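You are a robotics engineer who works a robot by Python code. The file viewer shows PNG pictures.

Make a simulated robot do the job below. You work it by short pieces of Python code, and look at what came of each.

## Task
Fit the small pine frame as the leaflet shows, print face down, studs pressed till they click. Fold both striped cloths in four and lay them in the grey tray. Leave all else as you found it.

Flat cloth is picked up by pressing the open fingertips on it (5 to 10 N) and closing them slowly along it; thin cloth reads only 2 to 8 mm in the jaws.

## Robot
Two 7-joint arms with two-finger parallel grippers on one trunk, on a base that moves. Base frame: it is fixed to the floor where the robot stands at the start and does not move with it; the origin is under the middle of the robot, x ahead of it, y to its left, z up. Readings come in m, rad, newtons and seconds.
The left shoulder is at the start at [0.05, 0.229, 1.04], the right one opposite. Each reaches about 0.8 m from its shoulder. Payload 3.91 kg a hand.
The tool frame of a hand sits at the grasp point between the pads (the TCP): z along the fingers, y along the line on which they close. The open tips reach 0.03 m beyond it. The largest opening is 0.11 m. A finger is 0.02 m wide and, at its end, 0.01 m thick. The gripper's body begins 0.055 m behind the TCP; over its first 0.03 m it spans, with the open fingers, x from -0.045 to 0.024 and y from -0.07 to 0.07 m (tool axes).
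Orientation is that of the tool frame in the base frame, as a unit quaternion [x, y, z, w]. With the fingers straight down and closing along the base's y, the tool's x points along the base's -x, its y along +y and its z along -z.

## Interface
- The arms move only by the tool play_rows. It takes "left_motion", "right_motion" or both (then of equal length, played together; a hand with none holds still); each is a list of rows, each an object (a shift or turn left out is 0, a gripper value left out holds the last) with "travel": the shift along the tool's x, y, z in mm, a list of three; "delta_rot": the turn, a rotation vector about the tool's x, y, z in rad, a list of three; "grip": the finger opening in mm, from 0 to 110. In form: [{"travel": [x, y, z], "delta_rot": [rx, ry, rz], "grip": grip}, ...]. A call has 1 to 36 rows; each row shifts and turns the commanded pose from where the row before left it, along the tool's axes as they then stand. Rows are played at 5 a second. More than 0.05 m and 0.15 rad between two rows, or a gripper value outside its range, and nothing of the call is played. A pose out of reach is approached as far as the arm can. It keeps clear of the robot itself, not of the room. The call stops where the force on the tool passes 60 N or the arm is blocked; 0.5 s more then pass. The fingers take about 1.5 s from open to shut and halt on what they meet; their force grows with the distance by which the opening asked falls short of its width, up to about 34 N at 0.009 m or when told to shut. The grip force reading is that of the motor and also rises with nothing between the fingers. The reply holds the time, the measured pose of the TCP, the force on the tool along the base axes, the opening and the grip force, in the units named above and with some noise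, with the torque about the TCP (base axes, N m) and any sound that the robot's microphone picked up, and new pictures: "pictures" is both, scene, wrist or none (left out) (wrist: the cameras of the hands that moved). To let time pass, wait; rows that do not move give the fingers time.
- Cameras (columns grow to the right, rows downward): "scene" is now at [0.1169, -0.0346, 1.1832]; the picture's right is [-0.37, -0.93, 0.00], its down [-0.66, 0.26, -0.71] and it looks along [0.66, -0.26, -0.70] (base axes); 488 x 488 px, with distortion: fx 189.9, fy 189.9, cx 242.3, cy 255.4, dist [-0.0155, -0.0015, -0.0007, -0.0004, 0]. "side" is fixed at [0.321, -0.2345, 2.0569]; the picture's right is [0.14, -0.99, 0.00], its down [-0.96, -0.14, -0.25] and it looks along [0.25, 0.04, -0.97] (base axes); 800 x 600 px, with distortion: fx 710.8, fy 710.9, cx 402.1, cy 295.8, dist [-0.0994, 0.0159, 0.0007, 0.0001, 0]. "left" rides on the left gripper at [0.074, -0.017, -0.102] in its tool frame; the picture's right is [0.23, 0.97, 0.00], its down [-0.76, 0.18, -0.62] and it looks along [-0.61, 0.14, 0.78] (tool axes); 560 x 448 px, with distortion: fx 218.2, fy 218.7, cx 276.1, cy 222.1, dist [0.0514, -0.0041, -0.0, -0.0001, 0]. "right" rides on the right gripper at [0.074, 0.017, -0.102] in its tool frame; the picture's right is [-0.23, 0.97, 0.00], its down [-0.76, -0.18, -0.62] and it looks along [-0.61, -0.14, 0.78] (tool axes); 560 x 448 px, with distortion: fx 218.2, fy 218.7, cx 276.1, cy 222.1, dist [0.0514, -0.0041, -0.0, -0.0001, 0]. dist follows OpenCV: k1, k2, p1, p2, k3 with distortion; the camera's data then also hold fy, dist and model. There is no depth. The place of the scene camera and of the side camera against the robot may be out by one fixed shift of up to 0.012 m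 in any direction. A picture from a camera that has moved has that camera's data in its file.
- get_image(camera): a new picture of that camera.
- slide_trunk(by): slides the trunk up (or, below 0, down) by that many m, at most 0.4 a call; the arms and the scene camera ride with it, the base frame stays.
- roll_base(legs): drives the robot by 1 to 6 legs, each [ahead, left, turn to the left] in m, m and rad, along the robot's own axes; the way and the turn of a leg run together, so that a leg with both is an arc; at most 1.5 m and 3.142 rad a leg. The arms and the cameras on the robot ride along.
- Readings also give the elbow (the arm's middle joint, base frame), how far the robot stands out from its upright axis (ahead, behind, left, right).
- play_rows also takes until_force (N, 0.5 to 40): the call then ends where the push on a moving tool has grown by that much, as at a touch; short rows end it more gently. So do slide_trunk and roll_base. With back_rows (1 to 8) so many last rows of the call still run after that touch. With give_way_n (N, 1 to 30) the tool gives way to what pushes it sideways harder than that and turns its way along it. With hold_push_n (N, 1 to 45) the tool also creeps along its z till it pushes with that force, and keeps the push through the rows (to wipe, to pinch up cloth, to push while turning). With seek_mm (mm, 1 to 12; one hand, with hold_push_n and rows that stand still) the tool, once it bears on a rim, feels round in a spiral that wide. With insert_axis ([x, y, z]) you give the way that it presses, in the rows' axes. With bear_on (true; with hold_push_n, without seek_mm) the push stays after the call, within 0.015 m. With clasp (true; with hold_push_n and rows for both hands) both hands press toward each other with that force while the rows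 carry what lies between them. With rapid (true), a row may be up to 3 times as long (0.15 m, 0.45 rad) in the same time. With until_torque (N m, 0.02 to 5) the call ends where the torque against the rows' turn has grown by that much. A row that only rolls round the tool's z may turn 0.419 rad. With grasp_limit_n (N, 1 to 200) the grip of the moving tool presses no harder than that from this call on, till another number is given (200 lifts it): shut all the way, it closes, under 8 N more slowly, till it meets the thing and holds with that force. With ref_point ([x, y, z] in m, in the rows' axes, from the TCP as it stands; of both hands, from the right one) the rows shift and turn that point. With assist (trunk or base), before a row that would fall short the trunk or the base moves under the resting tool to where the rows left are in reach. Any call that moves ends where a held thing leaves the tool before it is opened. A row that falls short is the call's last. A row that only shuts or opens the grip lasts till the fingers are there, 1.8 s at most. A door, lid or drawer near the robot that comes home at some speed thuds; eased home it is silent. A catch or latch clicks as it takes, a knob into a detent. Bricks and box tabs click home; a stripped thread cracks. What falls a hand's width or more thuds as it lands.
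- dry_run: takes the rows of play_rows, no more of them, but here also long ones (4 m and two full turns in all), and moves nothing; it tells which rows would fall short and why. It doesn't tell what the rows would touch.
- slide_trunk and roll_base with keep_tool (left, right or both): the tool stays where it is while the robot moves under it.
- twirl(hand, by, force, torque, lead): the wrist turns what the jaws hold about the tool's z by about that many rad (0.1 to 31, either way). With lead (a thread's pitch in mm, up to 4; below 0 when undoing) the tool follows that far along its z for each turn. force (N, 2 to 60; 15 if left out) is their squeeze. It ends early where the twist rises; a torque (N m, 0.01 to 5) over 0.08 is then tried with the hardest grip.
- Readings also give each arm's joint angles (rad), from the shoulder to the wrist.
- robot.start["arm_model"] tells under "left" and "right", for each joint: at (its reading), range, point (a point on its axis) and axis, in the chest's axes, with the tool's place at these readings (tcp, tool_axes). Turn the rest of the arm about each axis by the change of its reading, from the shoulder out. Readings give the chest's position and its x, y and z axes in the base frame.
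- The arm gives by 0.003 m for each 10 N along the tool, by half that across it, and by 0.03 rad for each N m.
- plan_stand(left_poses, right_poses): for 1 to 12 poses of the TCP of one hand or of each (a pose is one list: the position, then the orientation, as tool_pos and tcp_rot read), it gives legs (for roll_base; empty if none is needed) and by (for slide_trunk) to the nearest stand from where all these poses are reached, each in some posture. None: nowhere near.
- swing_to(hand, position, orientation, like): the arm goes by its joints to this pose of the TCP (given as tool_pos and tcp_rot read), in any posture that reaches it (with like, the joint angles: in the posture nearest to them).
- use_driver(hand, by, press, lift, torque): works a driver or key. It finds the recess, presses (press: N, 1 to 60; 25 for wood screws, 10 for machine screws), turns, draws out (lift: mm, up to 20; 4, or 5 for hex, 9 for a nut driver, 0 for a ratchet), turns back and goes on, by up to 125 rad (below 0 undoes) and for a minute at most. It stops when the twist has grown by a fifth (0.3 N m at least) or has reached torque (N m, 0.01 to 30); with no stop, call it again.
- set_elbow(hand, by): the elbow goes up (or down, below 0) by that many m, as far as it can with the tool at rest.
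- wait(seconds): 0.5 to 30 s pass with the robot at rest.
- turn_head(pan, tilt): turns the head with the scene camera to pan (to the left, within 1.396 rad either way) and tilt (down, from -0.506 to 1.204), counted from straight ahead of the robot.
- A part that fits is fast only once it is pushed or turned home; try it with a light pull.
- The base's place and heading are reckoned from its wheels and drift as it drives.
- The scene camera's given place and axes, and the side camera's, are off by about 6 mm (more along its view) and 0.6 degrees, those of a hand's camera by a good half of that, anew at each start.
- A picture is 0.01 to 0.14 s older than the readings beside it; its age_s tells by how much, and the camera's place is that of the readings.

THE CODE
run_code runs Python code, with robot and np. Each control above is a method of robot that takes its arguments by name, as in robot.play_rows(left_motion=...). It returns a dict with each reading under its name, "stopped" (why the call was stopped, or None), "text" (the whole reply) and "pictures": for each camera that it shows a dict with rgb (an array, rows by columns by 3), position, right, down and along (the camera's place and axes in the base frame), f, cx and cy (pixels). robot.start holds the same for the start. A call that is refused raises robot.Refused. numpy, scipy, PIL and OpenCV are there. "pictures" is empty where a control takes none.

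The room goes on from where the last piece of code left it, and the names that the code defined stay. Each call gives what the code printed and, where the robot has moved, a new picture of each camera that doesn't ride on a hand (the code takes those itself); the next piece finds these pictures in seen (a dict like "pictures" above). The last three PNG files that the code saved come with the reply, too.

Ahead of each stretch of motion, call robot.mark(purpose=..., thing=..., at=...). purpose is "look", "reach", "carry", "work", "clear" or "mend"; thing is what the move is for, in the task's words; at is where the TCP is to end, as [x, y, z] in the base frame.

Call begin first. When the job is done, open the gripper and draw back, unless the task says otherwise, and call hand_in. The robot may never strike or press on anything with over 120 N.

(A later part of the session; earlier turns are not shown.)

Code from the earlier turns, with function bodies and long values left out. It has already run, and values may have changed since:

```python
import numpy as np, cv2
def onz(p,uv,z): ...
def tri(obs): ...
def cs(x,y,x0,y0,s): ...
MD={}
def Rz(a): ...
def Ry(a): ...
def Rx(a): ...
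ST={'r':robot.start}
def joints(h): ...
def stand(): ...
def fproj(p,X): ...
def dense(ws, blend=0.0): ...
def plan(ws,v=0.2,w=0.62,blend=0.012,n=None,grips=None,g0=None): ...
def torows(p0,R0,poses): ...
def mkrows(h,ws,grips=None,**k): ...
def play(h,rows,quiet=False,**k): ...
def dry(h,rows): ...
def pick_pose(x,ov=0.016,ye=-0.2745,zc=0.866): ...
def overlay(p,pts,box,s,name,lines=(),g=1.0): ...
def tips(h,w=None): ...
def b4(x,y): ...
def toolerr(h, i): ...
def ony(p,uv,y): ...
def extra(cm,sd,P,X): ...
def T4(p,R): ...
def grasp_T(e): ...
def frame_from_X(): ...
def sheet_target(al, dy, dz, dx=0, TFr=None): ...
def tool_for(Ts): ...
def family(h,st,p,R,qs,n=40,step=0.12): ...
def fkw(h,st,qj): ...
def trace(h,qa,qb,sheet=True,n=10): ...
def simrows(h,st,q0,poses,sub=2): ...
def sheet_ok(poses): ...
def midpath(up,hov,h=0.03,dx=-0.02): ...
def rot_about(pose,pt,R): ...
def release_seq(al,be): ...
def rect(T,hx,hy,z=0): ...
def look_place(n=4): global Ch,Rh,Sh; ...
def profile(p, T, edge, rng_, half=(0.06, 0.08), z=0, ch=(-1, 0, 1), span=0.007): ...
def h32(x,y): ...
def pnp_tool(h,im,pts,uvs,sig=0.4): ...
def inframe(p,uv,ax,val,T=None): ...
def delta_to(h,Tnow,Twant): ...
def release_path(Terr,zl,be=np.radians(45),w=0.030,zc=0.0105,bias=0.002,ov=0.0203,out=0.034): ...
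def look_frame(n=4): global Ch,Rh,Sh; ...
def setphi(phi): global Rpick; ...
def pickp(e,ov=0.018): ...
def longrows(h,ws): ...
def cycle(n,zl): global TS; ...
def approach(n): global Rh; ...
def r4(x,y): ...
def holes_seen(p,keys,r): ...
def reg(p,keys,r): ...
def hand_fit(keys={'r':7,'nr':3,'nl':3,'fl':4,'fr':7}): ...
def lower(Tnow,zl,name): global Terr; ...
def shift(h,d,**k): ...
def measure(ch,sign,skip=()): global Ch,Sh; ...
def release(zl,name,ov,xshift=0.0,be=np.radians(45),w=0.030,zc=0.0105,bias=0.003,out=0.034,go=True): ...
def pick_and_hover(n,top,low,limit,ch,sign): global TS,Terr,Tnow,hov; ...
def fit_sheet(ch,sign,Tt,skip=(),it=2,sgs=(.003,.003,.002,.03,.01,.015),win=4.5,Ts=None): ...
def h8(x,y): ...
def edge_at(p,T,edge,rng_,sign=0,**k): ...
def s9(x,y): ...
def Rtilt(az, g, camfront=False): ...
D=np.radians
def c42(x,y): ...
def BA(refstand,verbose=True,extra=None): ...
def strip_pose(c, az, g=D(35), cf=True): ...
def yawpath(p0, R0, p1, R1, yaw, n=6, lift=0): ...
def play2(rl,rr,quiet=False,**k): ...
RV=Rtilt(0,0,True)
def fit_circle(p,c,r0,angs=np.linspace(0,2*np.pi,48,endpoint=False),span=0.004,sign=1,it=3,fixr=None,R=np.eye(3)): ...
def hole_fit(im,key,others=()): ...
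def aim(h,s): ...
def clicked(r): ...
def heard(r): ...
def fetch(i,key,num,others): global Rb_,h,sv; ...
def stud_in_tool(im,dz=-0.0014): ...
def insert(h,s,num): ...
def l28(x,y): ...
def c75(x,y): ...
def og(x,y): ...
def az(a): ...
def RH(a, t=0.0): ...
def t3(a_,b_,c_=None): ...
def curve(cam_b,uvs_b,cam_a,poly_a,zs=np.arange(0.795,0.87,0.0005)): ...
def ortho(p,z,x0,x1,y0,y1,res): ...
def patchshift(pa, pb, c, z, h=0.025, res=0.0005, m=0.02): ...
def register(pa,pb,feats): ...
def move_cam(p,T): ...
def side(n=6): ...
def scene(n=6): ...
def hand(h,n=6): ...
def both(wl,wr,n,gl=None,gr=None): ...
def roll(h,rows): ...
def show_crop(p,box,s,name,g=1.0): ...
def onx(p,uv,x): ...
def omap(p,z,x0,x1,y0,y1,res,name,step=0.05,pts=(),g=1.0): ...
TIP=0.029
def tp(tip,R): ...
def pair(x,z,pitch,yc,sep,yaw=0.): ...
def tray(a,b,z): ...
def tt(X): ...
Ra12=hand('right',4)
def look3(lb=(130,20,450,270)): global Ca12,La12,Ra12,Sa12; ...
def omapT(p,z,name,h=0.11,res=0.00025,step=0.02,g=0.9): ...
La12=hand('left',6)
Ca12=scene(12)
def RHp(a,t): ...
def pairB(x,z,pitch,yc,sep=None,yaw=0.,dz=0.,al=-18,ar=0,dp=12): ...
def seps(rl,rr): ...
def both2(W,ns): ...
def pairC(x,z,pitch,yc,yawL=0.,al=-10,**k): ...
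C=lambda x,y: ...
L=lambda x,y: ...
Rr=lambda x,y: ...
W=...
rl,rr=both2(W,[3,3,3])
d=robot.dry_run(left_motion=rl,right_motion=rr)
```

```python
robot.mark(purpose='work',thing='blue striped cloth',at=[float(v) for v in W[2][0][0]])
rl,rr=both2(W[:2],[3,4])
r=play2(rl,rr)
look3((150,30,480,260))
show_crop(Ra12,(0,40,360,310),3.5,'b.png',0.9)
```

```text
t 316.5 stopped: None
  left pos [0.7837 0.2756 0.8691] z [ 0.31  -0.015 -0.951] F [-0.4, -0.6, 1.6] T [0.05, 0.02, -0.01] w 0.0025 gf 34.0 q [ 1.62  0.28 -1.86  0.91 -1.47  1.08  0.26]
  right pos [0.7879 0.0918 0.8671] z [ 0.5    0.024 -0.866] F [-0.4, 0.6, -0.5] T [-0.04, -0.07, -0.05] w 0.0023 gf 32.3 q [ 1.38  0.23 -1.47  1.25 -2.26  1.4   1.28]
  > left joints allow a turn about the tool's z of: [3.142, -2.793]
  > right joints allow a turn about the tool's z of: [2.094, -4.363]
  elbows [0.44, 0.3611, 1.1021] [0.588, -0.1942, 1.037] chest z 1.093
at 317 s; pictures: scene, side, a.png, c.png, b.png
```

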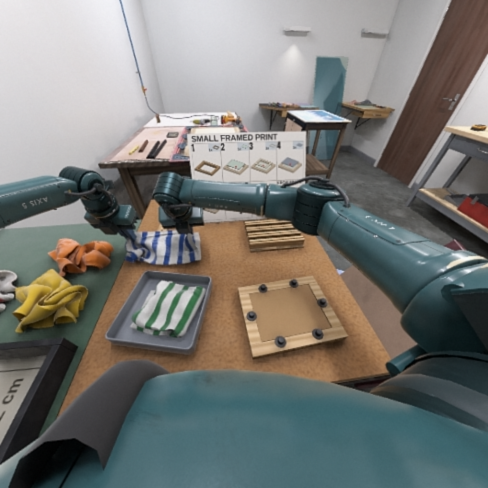

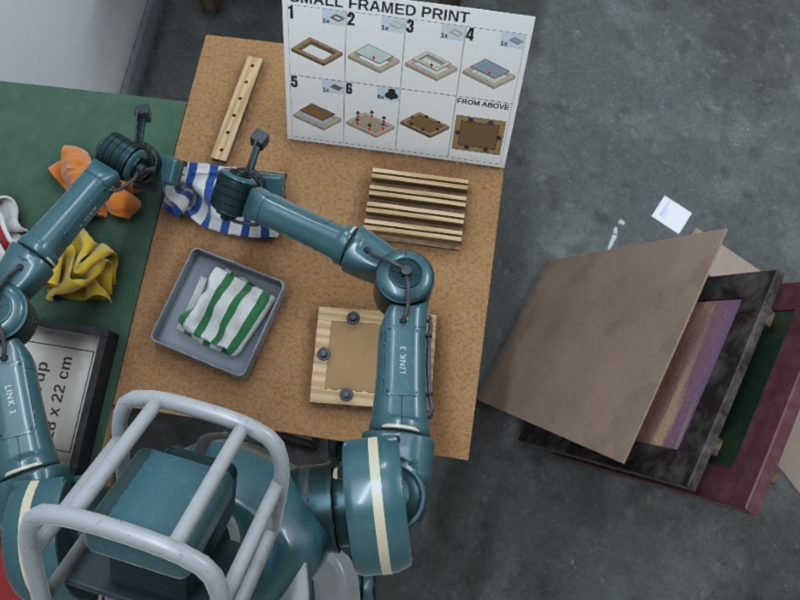

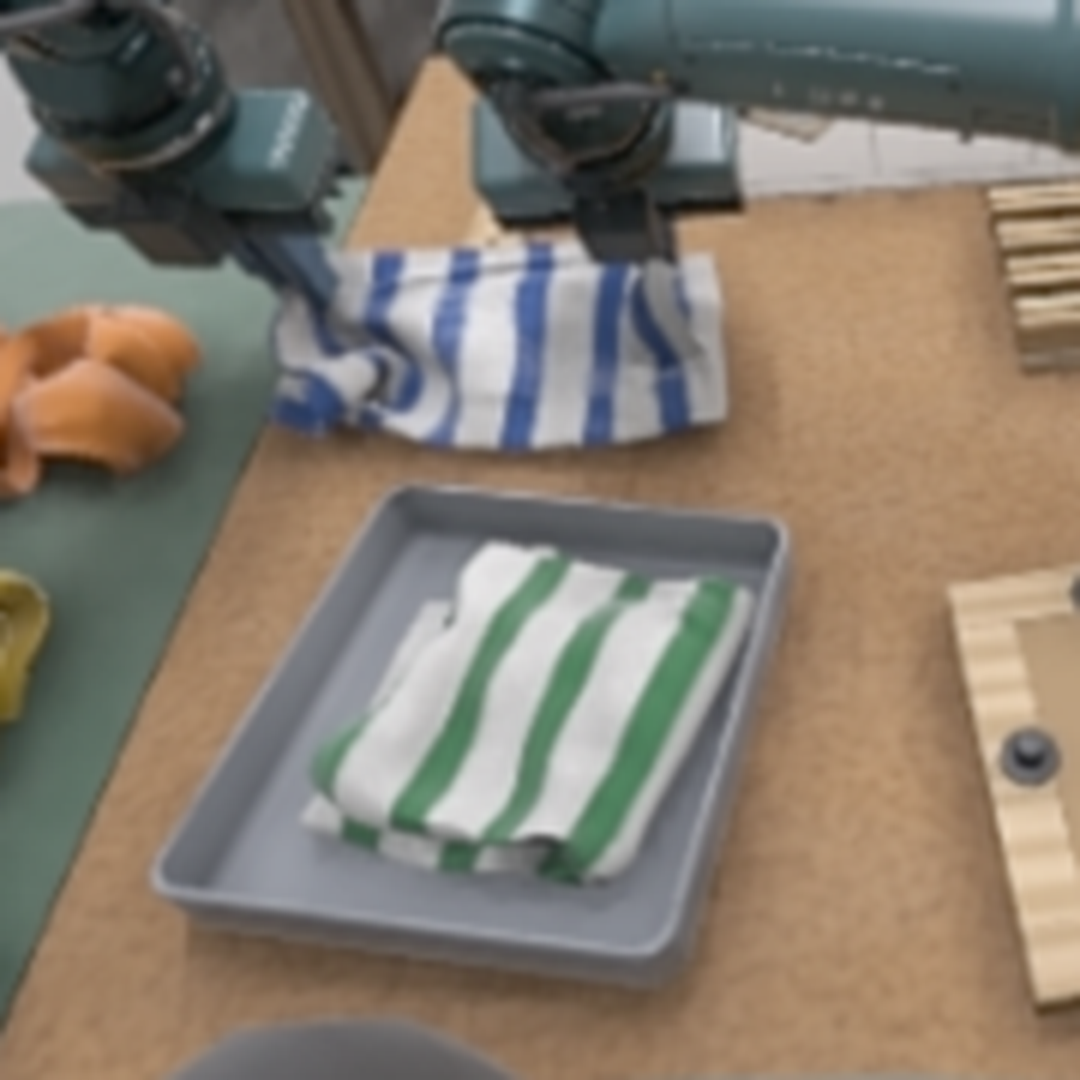

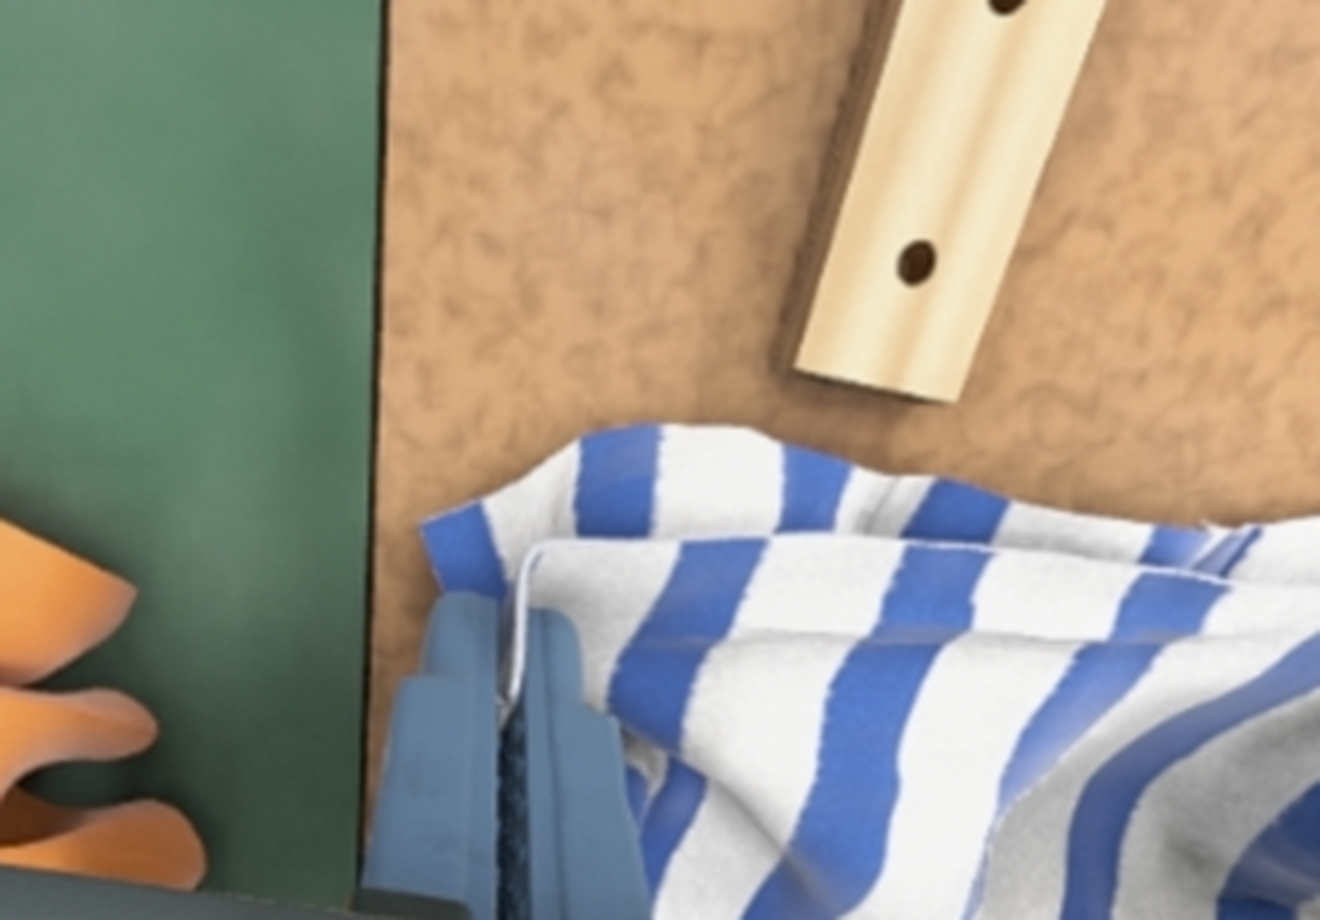

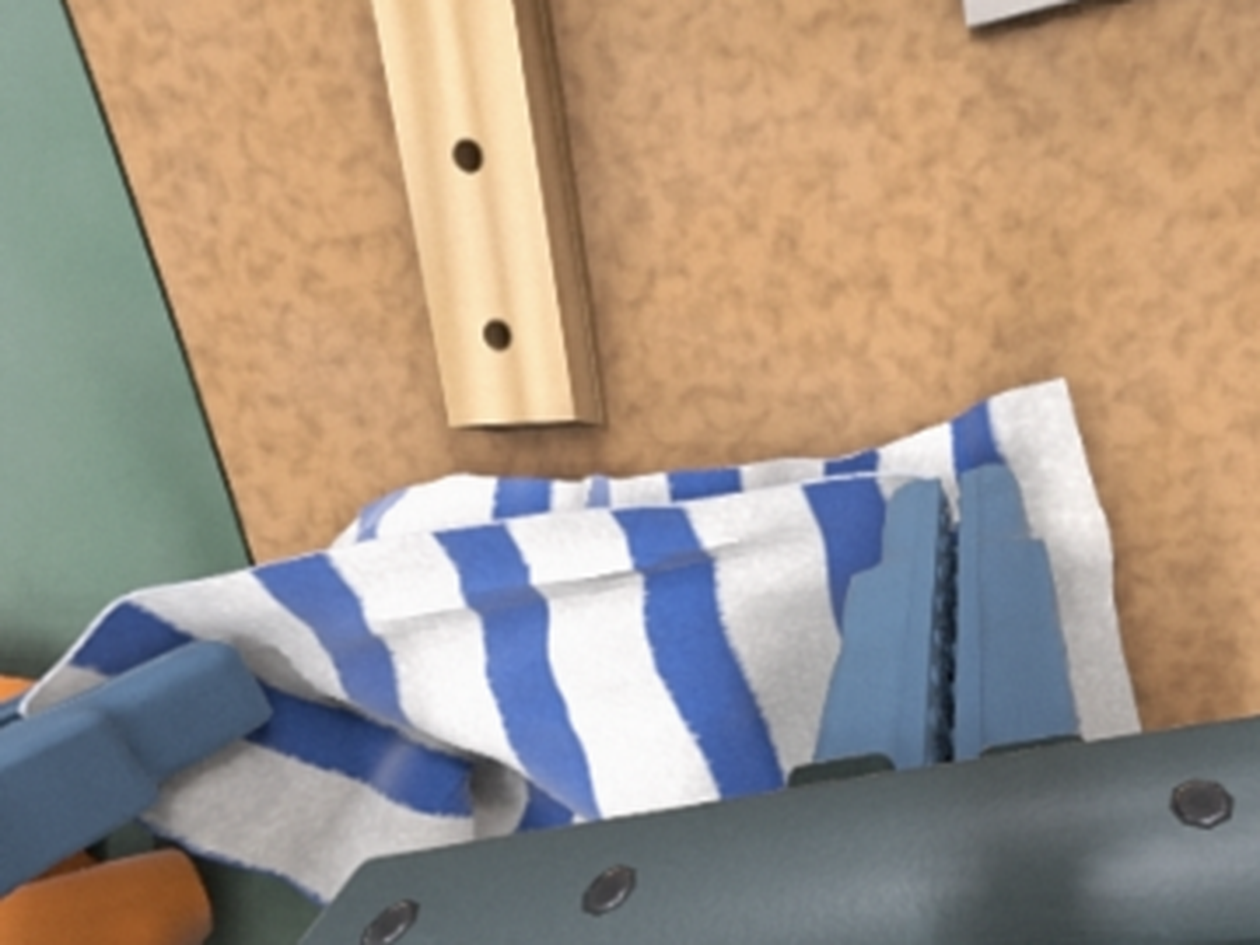

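```python
Ca12=scene(16); Sa12=side(10)
omap(Sa12,0.81,0.64,0.88,0.0,0.36,0.0003,'b.png',step=0.04)
show_crop(Ca12,(110,215,210,275),12,'a.png',0.75)
omap(Ca12,0.815,0.64,0.88,0.0,0.36,0.0003,'c.png',step=0.04,g=0.8)
```

```text
at 317 s; pictures: b.png, a.png, c.png
```

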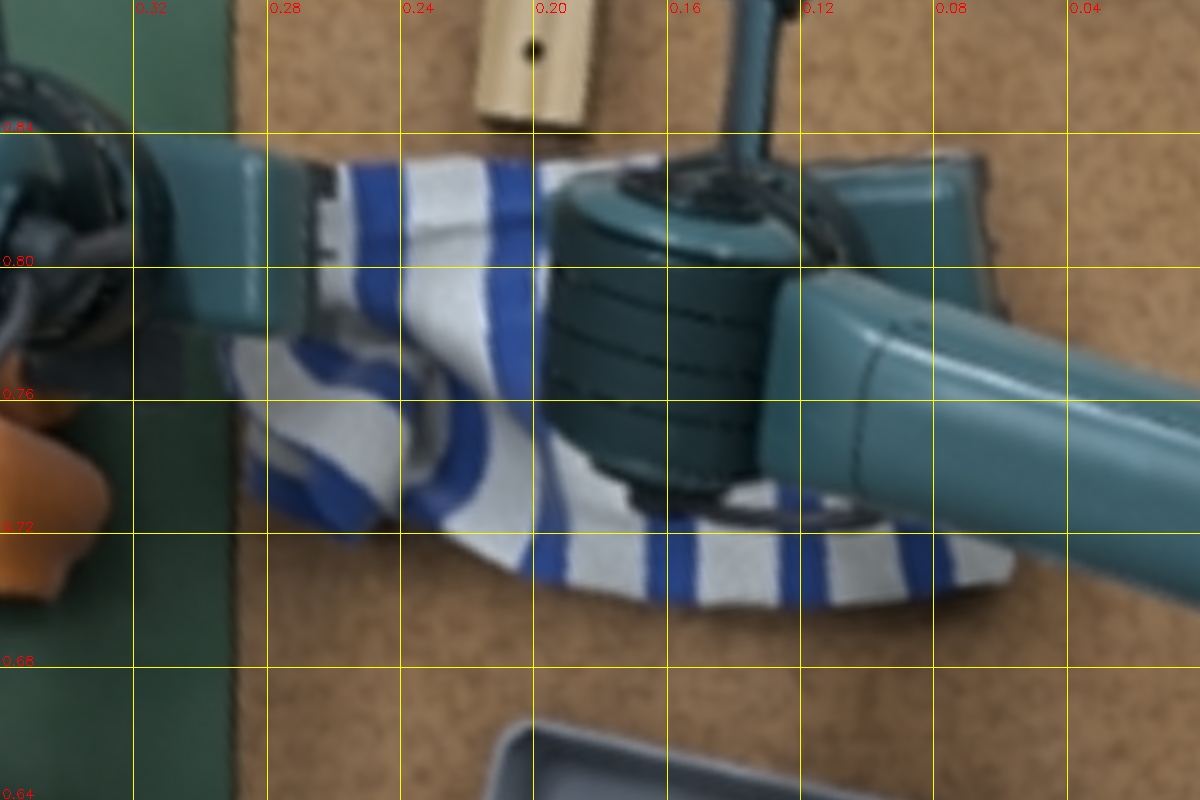

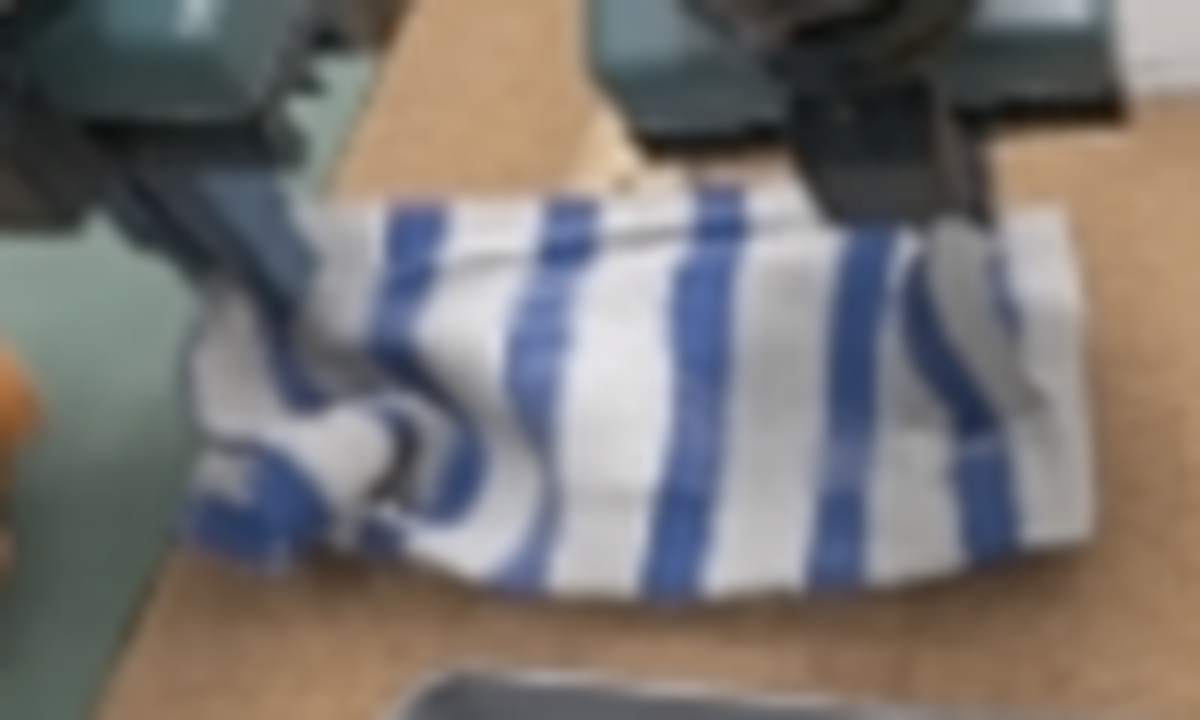

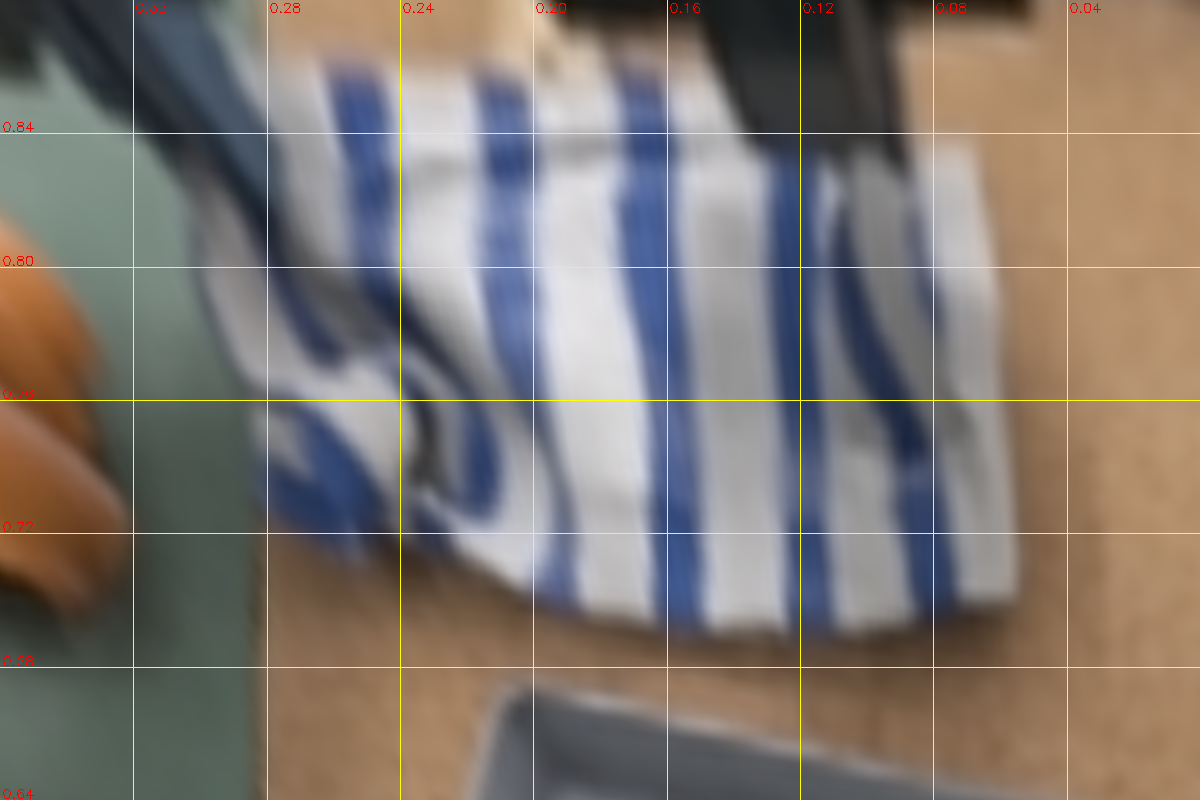

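```python
import linecache
ks=[k for k in linecache.cache if k.startswith('<')]
print(len(ks),ks[-20:])
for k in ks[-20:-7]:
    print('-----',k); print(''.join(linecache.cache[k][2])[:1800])
```

```text
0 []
at 317 s; pictures: none, as the robot has not moved
```

```python
g=dict(globals())
names=[k for k in g if not k.startswith('_')]
print(names[-80:])
def isW(v):
    try: return isinstance(v,list) and len(v)>0 and len(v[0])==2 and len(v[0][0])==2 and np.shape(v[0][0][1])==(3,3)
    except Exception: return False
for k in names:
    if isW(g[k]):
        print(k)
        for w in g[k]: print('   ',[np.round(p+TIP*R[:,2],3) for p,R in w])
```

```text
['TIP', 'tp', 'pair', 'W', 'err', 'YC', 'SEP', 'Ca9', 'Sa9', 'La9', 'Ra9', 'G', 'l_', 'r_', 'Cx', 'RLp', 'Ca10', 'La10', 'Ra10', 'Sa10', 'RLq', 'g1', 'Lx', 'La11', 'Ca11', 'Ra11', 'Sa11', 'TC', 'tray', 'RT', 'La12', 'Ca12', 'Sa12', 'Ra12', 'tt', 'look3', 'omapT', 'RT0', 'Ra13', 'La13', 'Ca13', 'Sa13b', 'Bb', 'Sa4b', 'RHp', 'tipB', 'Rb', 'aB', 'tB', 'La14', 'Ca14', 'Ra14', 'Bl', 'La15', 'Ra15', 'La16', 'Ca16', 'Sa16', 'Fb', 'au', 'tipA', 'A0', 'Ra17', 'land', 'dn', 'F_', 'T_', 'Rx_', 'pairB', 'seps', 'both2', 'Ca18', 'Sa18', 'La18', 'Ra18', 'pairC', 'nm', 'y', 'linecache', 'ks']
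W
    [array([0.772, 0.264, 0.885]), array([0.768, 0.082, 0.885])]
    [array([0.792, 0.275, 0.842]), array([0.802, 0.093, 0.842])]
    [array([0.802, 0.279, 0.816]), array([0.818, 0.097, 0.816])]
at 317 s; pictures: none, as the robot has not moved
```

```python
def pairD(x,z,pitch,yc,sep,yl,roll=0.,yaw=0.,pr=None,ar=0.,dz=0.):
    pr=pitch+12 if pr is None else pr
    e=az(yaw+90)*np.sqrt(sep**2-dz**2)+[0,0,dz]; c=np.array([x,yc,z])
    return tp(c+e/2,Rx(-D(roll))@Ry(-D(pitch))@Rz(D(yl))@RV),tp(c-e/2,Rz(D(yaw))@Ry(-D(pr))@Rz(D(ar))@RV)
W=[pairD(0.778,0.905,16,0.177,0.188,-38,5,yaw=1),pairD(0.785,0.975,18,0.168,0.194,-72,10,yaw=0,pr=28)]
rl,rr=both2(W,[5,6])
print(max(np.linalg.norm(r_['delta_rot']) for r_ in rl))
d=robot.dry_run(left_motion=rl,right_motion=rr); print(d['text'])
qs,em=simrows('left',stand(),joints('left'),[w[0] for w in W for _ in range(5)]); print(np.round(qs[-1],2),em, MD['left']['rng'].T)
W2=W+[pairD(0.82,1.07,26,0.16,0.194,-72,10,yaw=0,pr=34)]
rl2,rr2=both2(W2,[5,6,4]); print(robot.dry_run(left_motion=rl2,right_motion=rr2)['text'])
```

```text
0.10515938163162217
every row is in reach
[ 1.77  0.33 -1.68  0.91 -1.33  1.3  -0.92] 0.000614361869173671 [[-1.1519 -0.4014 -2.5656  0.0349 -2.8623 -2.0071 -3.002 ]
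 [ 2.9671  2.5656  2.5656  2.5133  2.8623  2.0071  3.002 ]]
every row is in reach
at 317 s; pictures: scene, side
```

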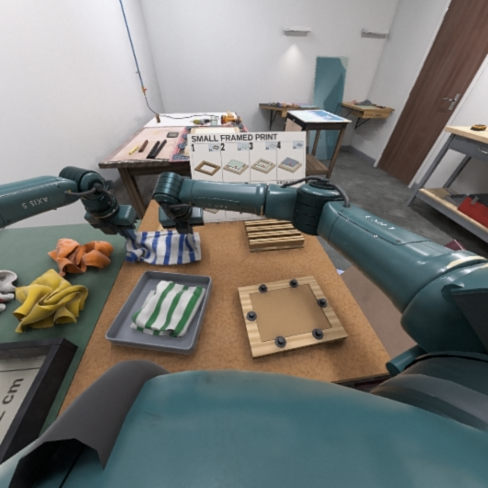

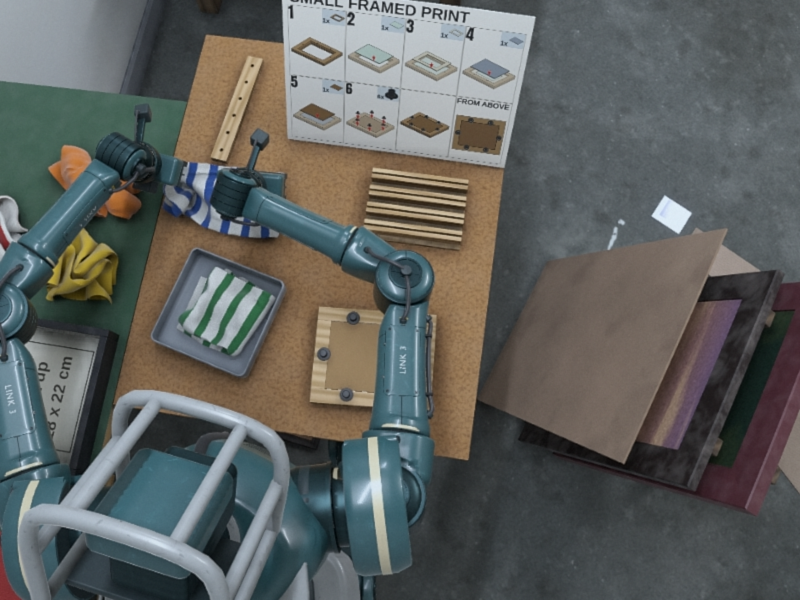

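```python
robot.mark(purpose='mend',thing='blue striped cloth',at=[float(v) for v in W[-1][0][0]])
r=play2(rl,rr)
La12=hand('left',6); Ca12=scene(10); Sa12=side(4); Ra12=hand('right',4)
show_crop(Ca12,(90,180,230,290),9,'a.png',0.75)
show_crop(La12,(0,0,560,448),2.2,'c.png',0.9)
show_crop(Ra12,(0,40,360,330),3.5,'b.png',0.9)
```

```text
t 319.2 stopped: None
  left pos [0.7766 0.2686 1.0023] z [ 0.305 -0.162 -0.938] F [0.1, -2.4, 1.1] T [-0.01, 0.07, 0.04] w 0.0025 gf 33.8 q [ 1.77  0.33 -1.66  0.9  -1.34  1.32 -0.92]
  right pos [0.7716 0.0719 1.0012] z [ 0.468 -0.002 -0.884] F [-0.7, 2.4, -0.9] T [0.03, -0.13, -0.01] w 0.0023 gf 32.6 q [ 1.58  0.27 -1.34  1.34 -2.09  1.67  1.25]
  > left joints allow a turn about the tool's z of: [2.094, -4.014]
  > right joints allow a turn about the tool's z of: [2.094, -4.363]
  elbows [0.4282, 0.372, 1.15] [0.5941, -0.2071, 1.1019] chest z 1.093
at 319 s; pictures: scene, side, a.png, c.png, b.png
```

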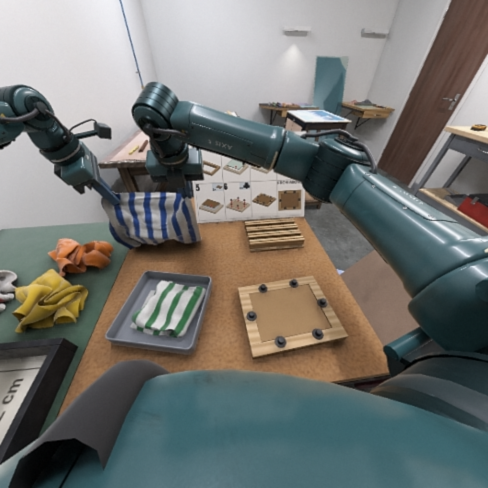

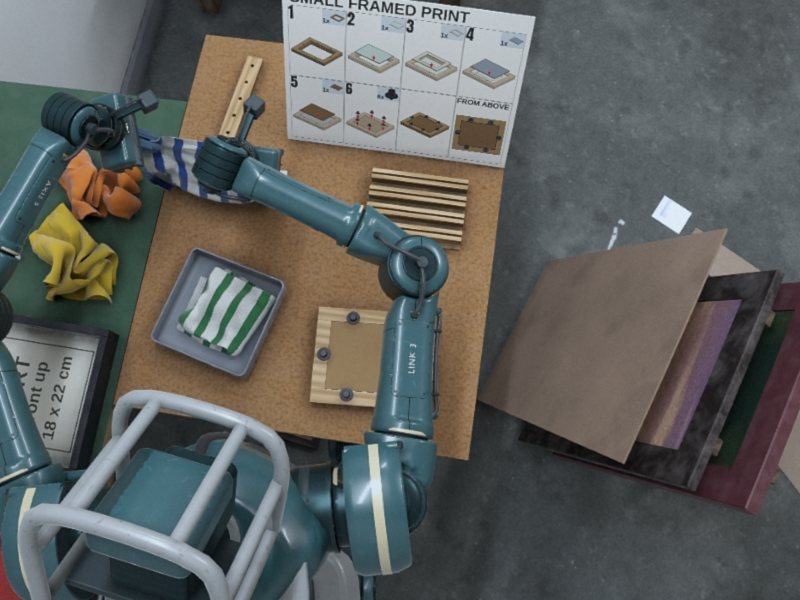

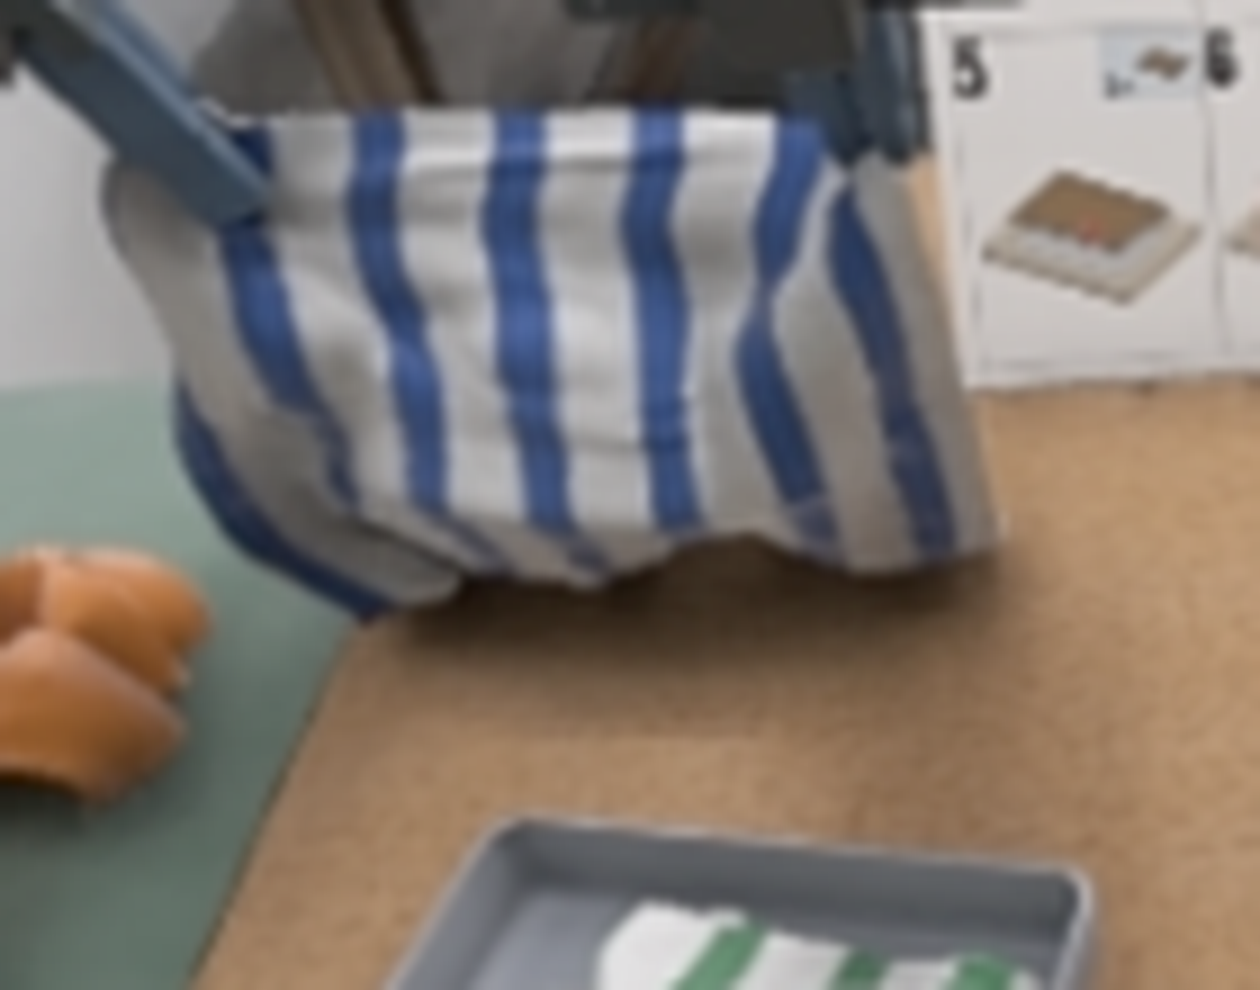

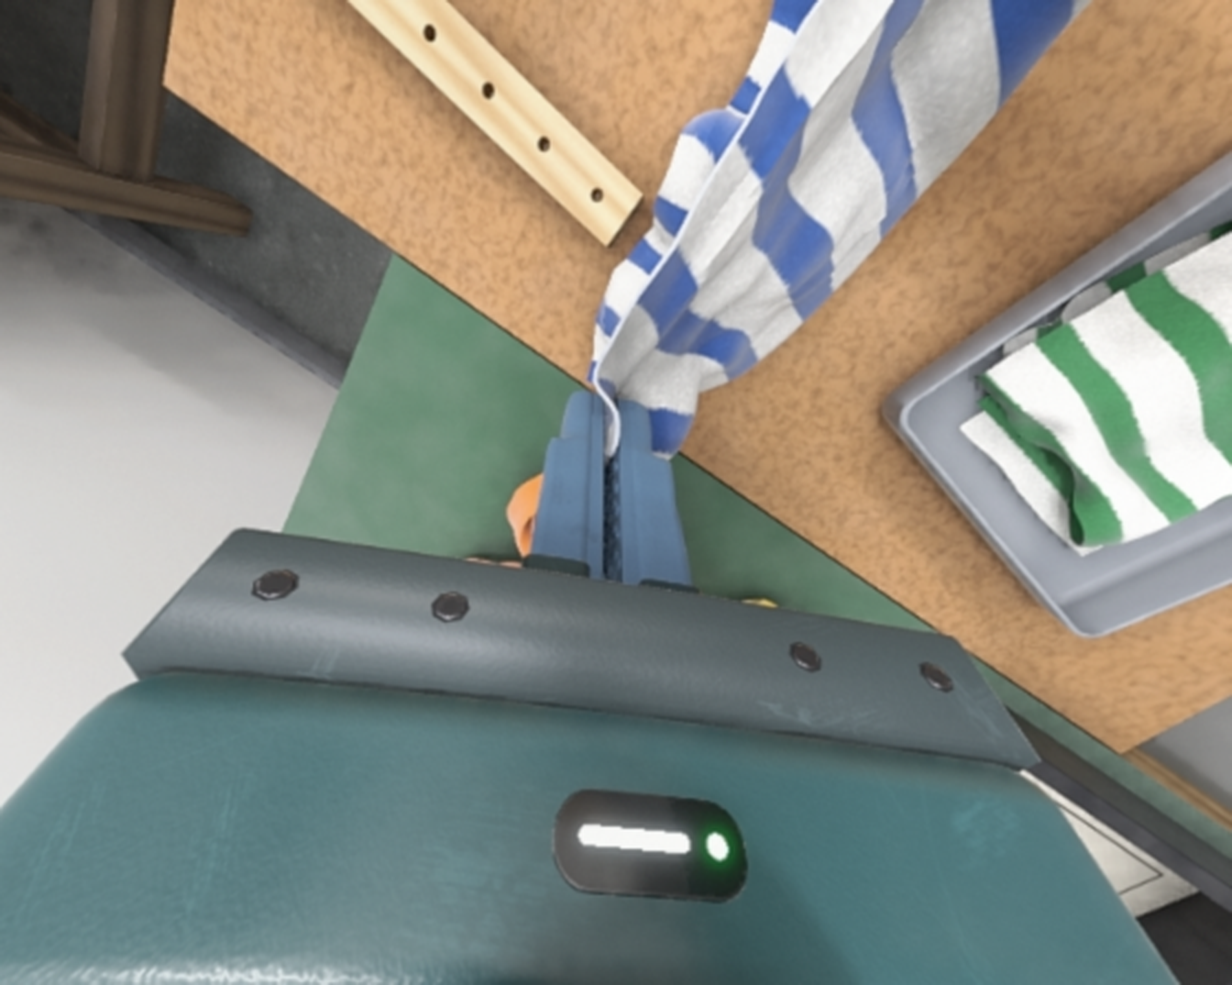

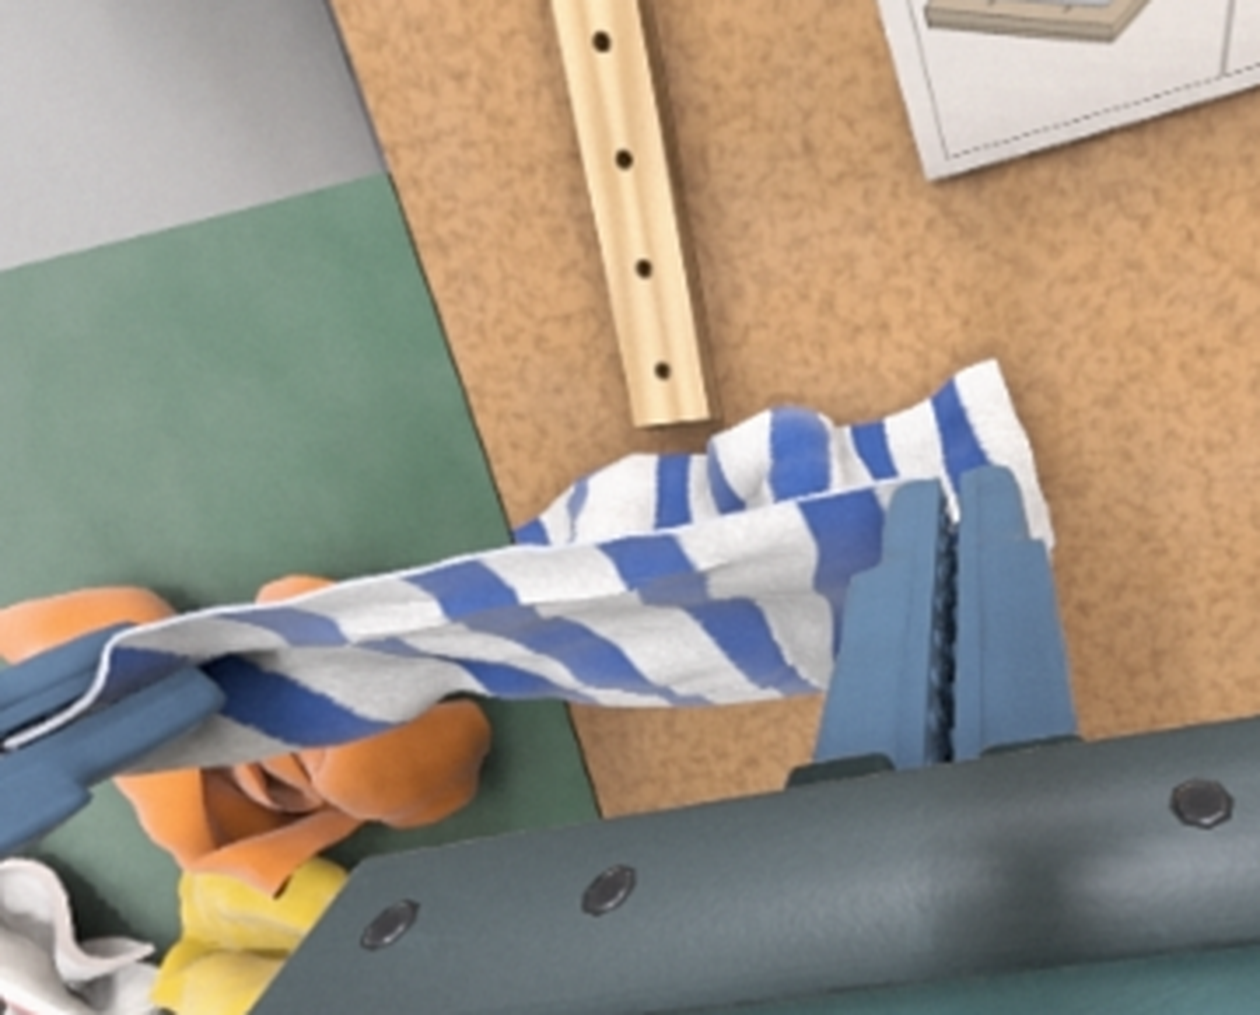

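```python
W=[pairD(0.802,1.03,22,0.160,0.193,-72,10,pr=31),pairD(0.818,1.068,25,0.140,0.193,-72,10,pr=33)]
rl,rr=both2(W,[3,3]); print(robot.dry_run(left_motion=rl,right_motion=rr)['text'])
robot.mark(purpose='mend',thing='blue striped cloth',at=[float(v) for v in W[-1][0][0]])
r=play2(rl,rr)
La12=hand('left',6); Ca12=scene(10); Sa12=side(4); Ra12=hand('right',4)
show_crop(Ca12,(85,145,235,275),8,'a.png',0.75)
show_crop(La12,(180,0,480,280),3.6,'c.png',0.9)
show_crop(Ra12,(0,40,360,330),3.5,'b.png',0.9)
```

```text
every row is in reach
t 321.0 stopped: None
  left pos [0.8046 0.2409 1.0936] z [ 0.427 -0.159 -0.89 ] F [0.2, -2.8, 1.7] T [0.0, 0.16, 0.01] w 0.0025 gf 34.4 q [ 1.88  0.18 -1.61  0.7  -1.35  1.35 -0.95]
  right pos [0.8017 0.0432 1.0921] z [ 0.545  0.001 -0.839] F [-0.2, 2.7, -0.8] T [0.04, -0.08, 0.0] w 0.0023 gf 32.5 q [ 1.73  0.3  -1.3   1.25 -2.07  1.7   1.11]
  > left joints allow a turn about the tool's z of: [1.92, -4.014]
  > right joints allow a turn about the tool's z of: [2.269, -4.189]
  elbows [0.4391, 0.33, 1.1869] [0.5893, -0.217, 1.1469] chest z 1.093
at 325 s; pictures: scene, side, a.png, c.png, b.png
```

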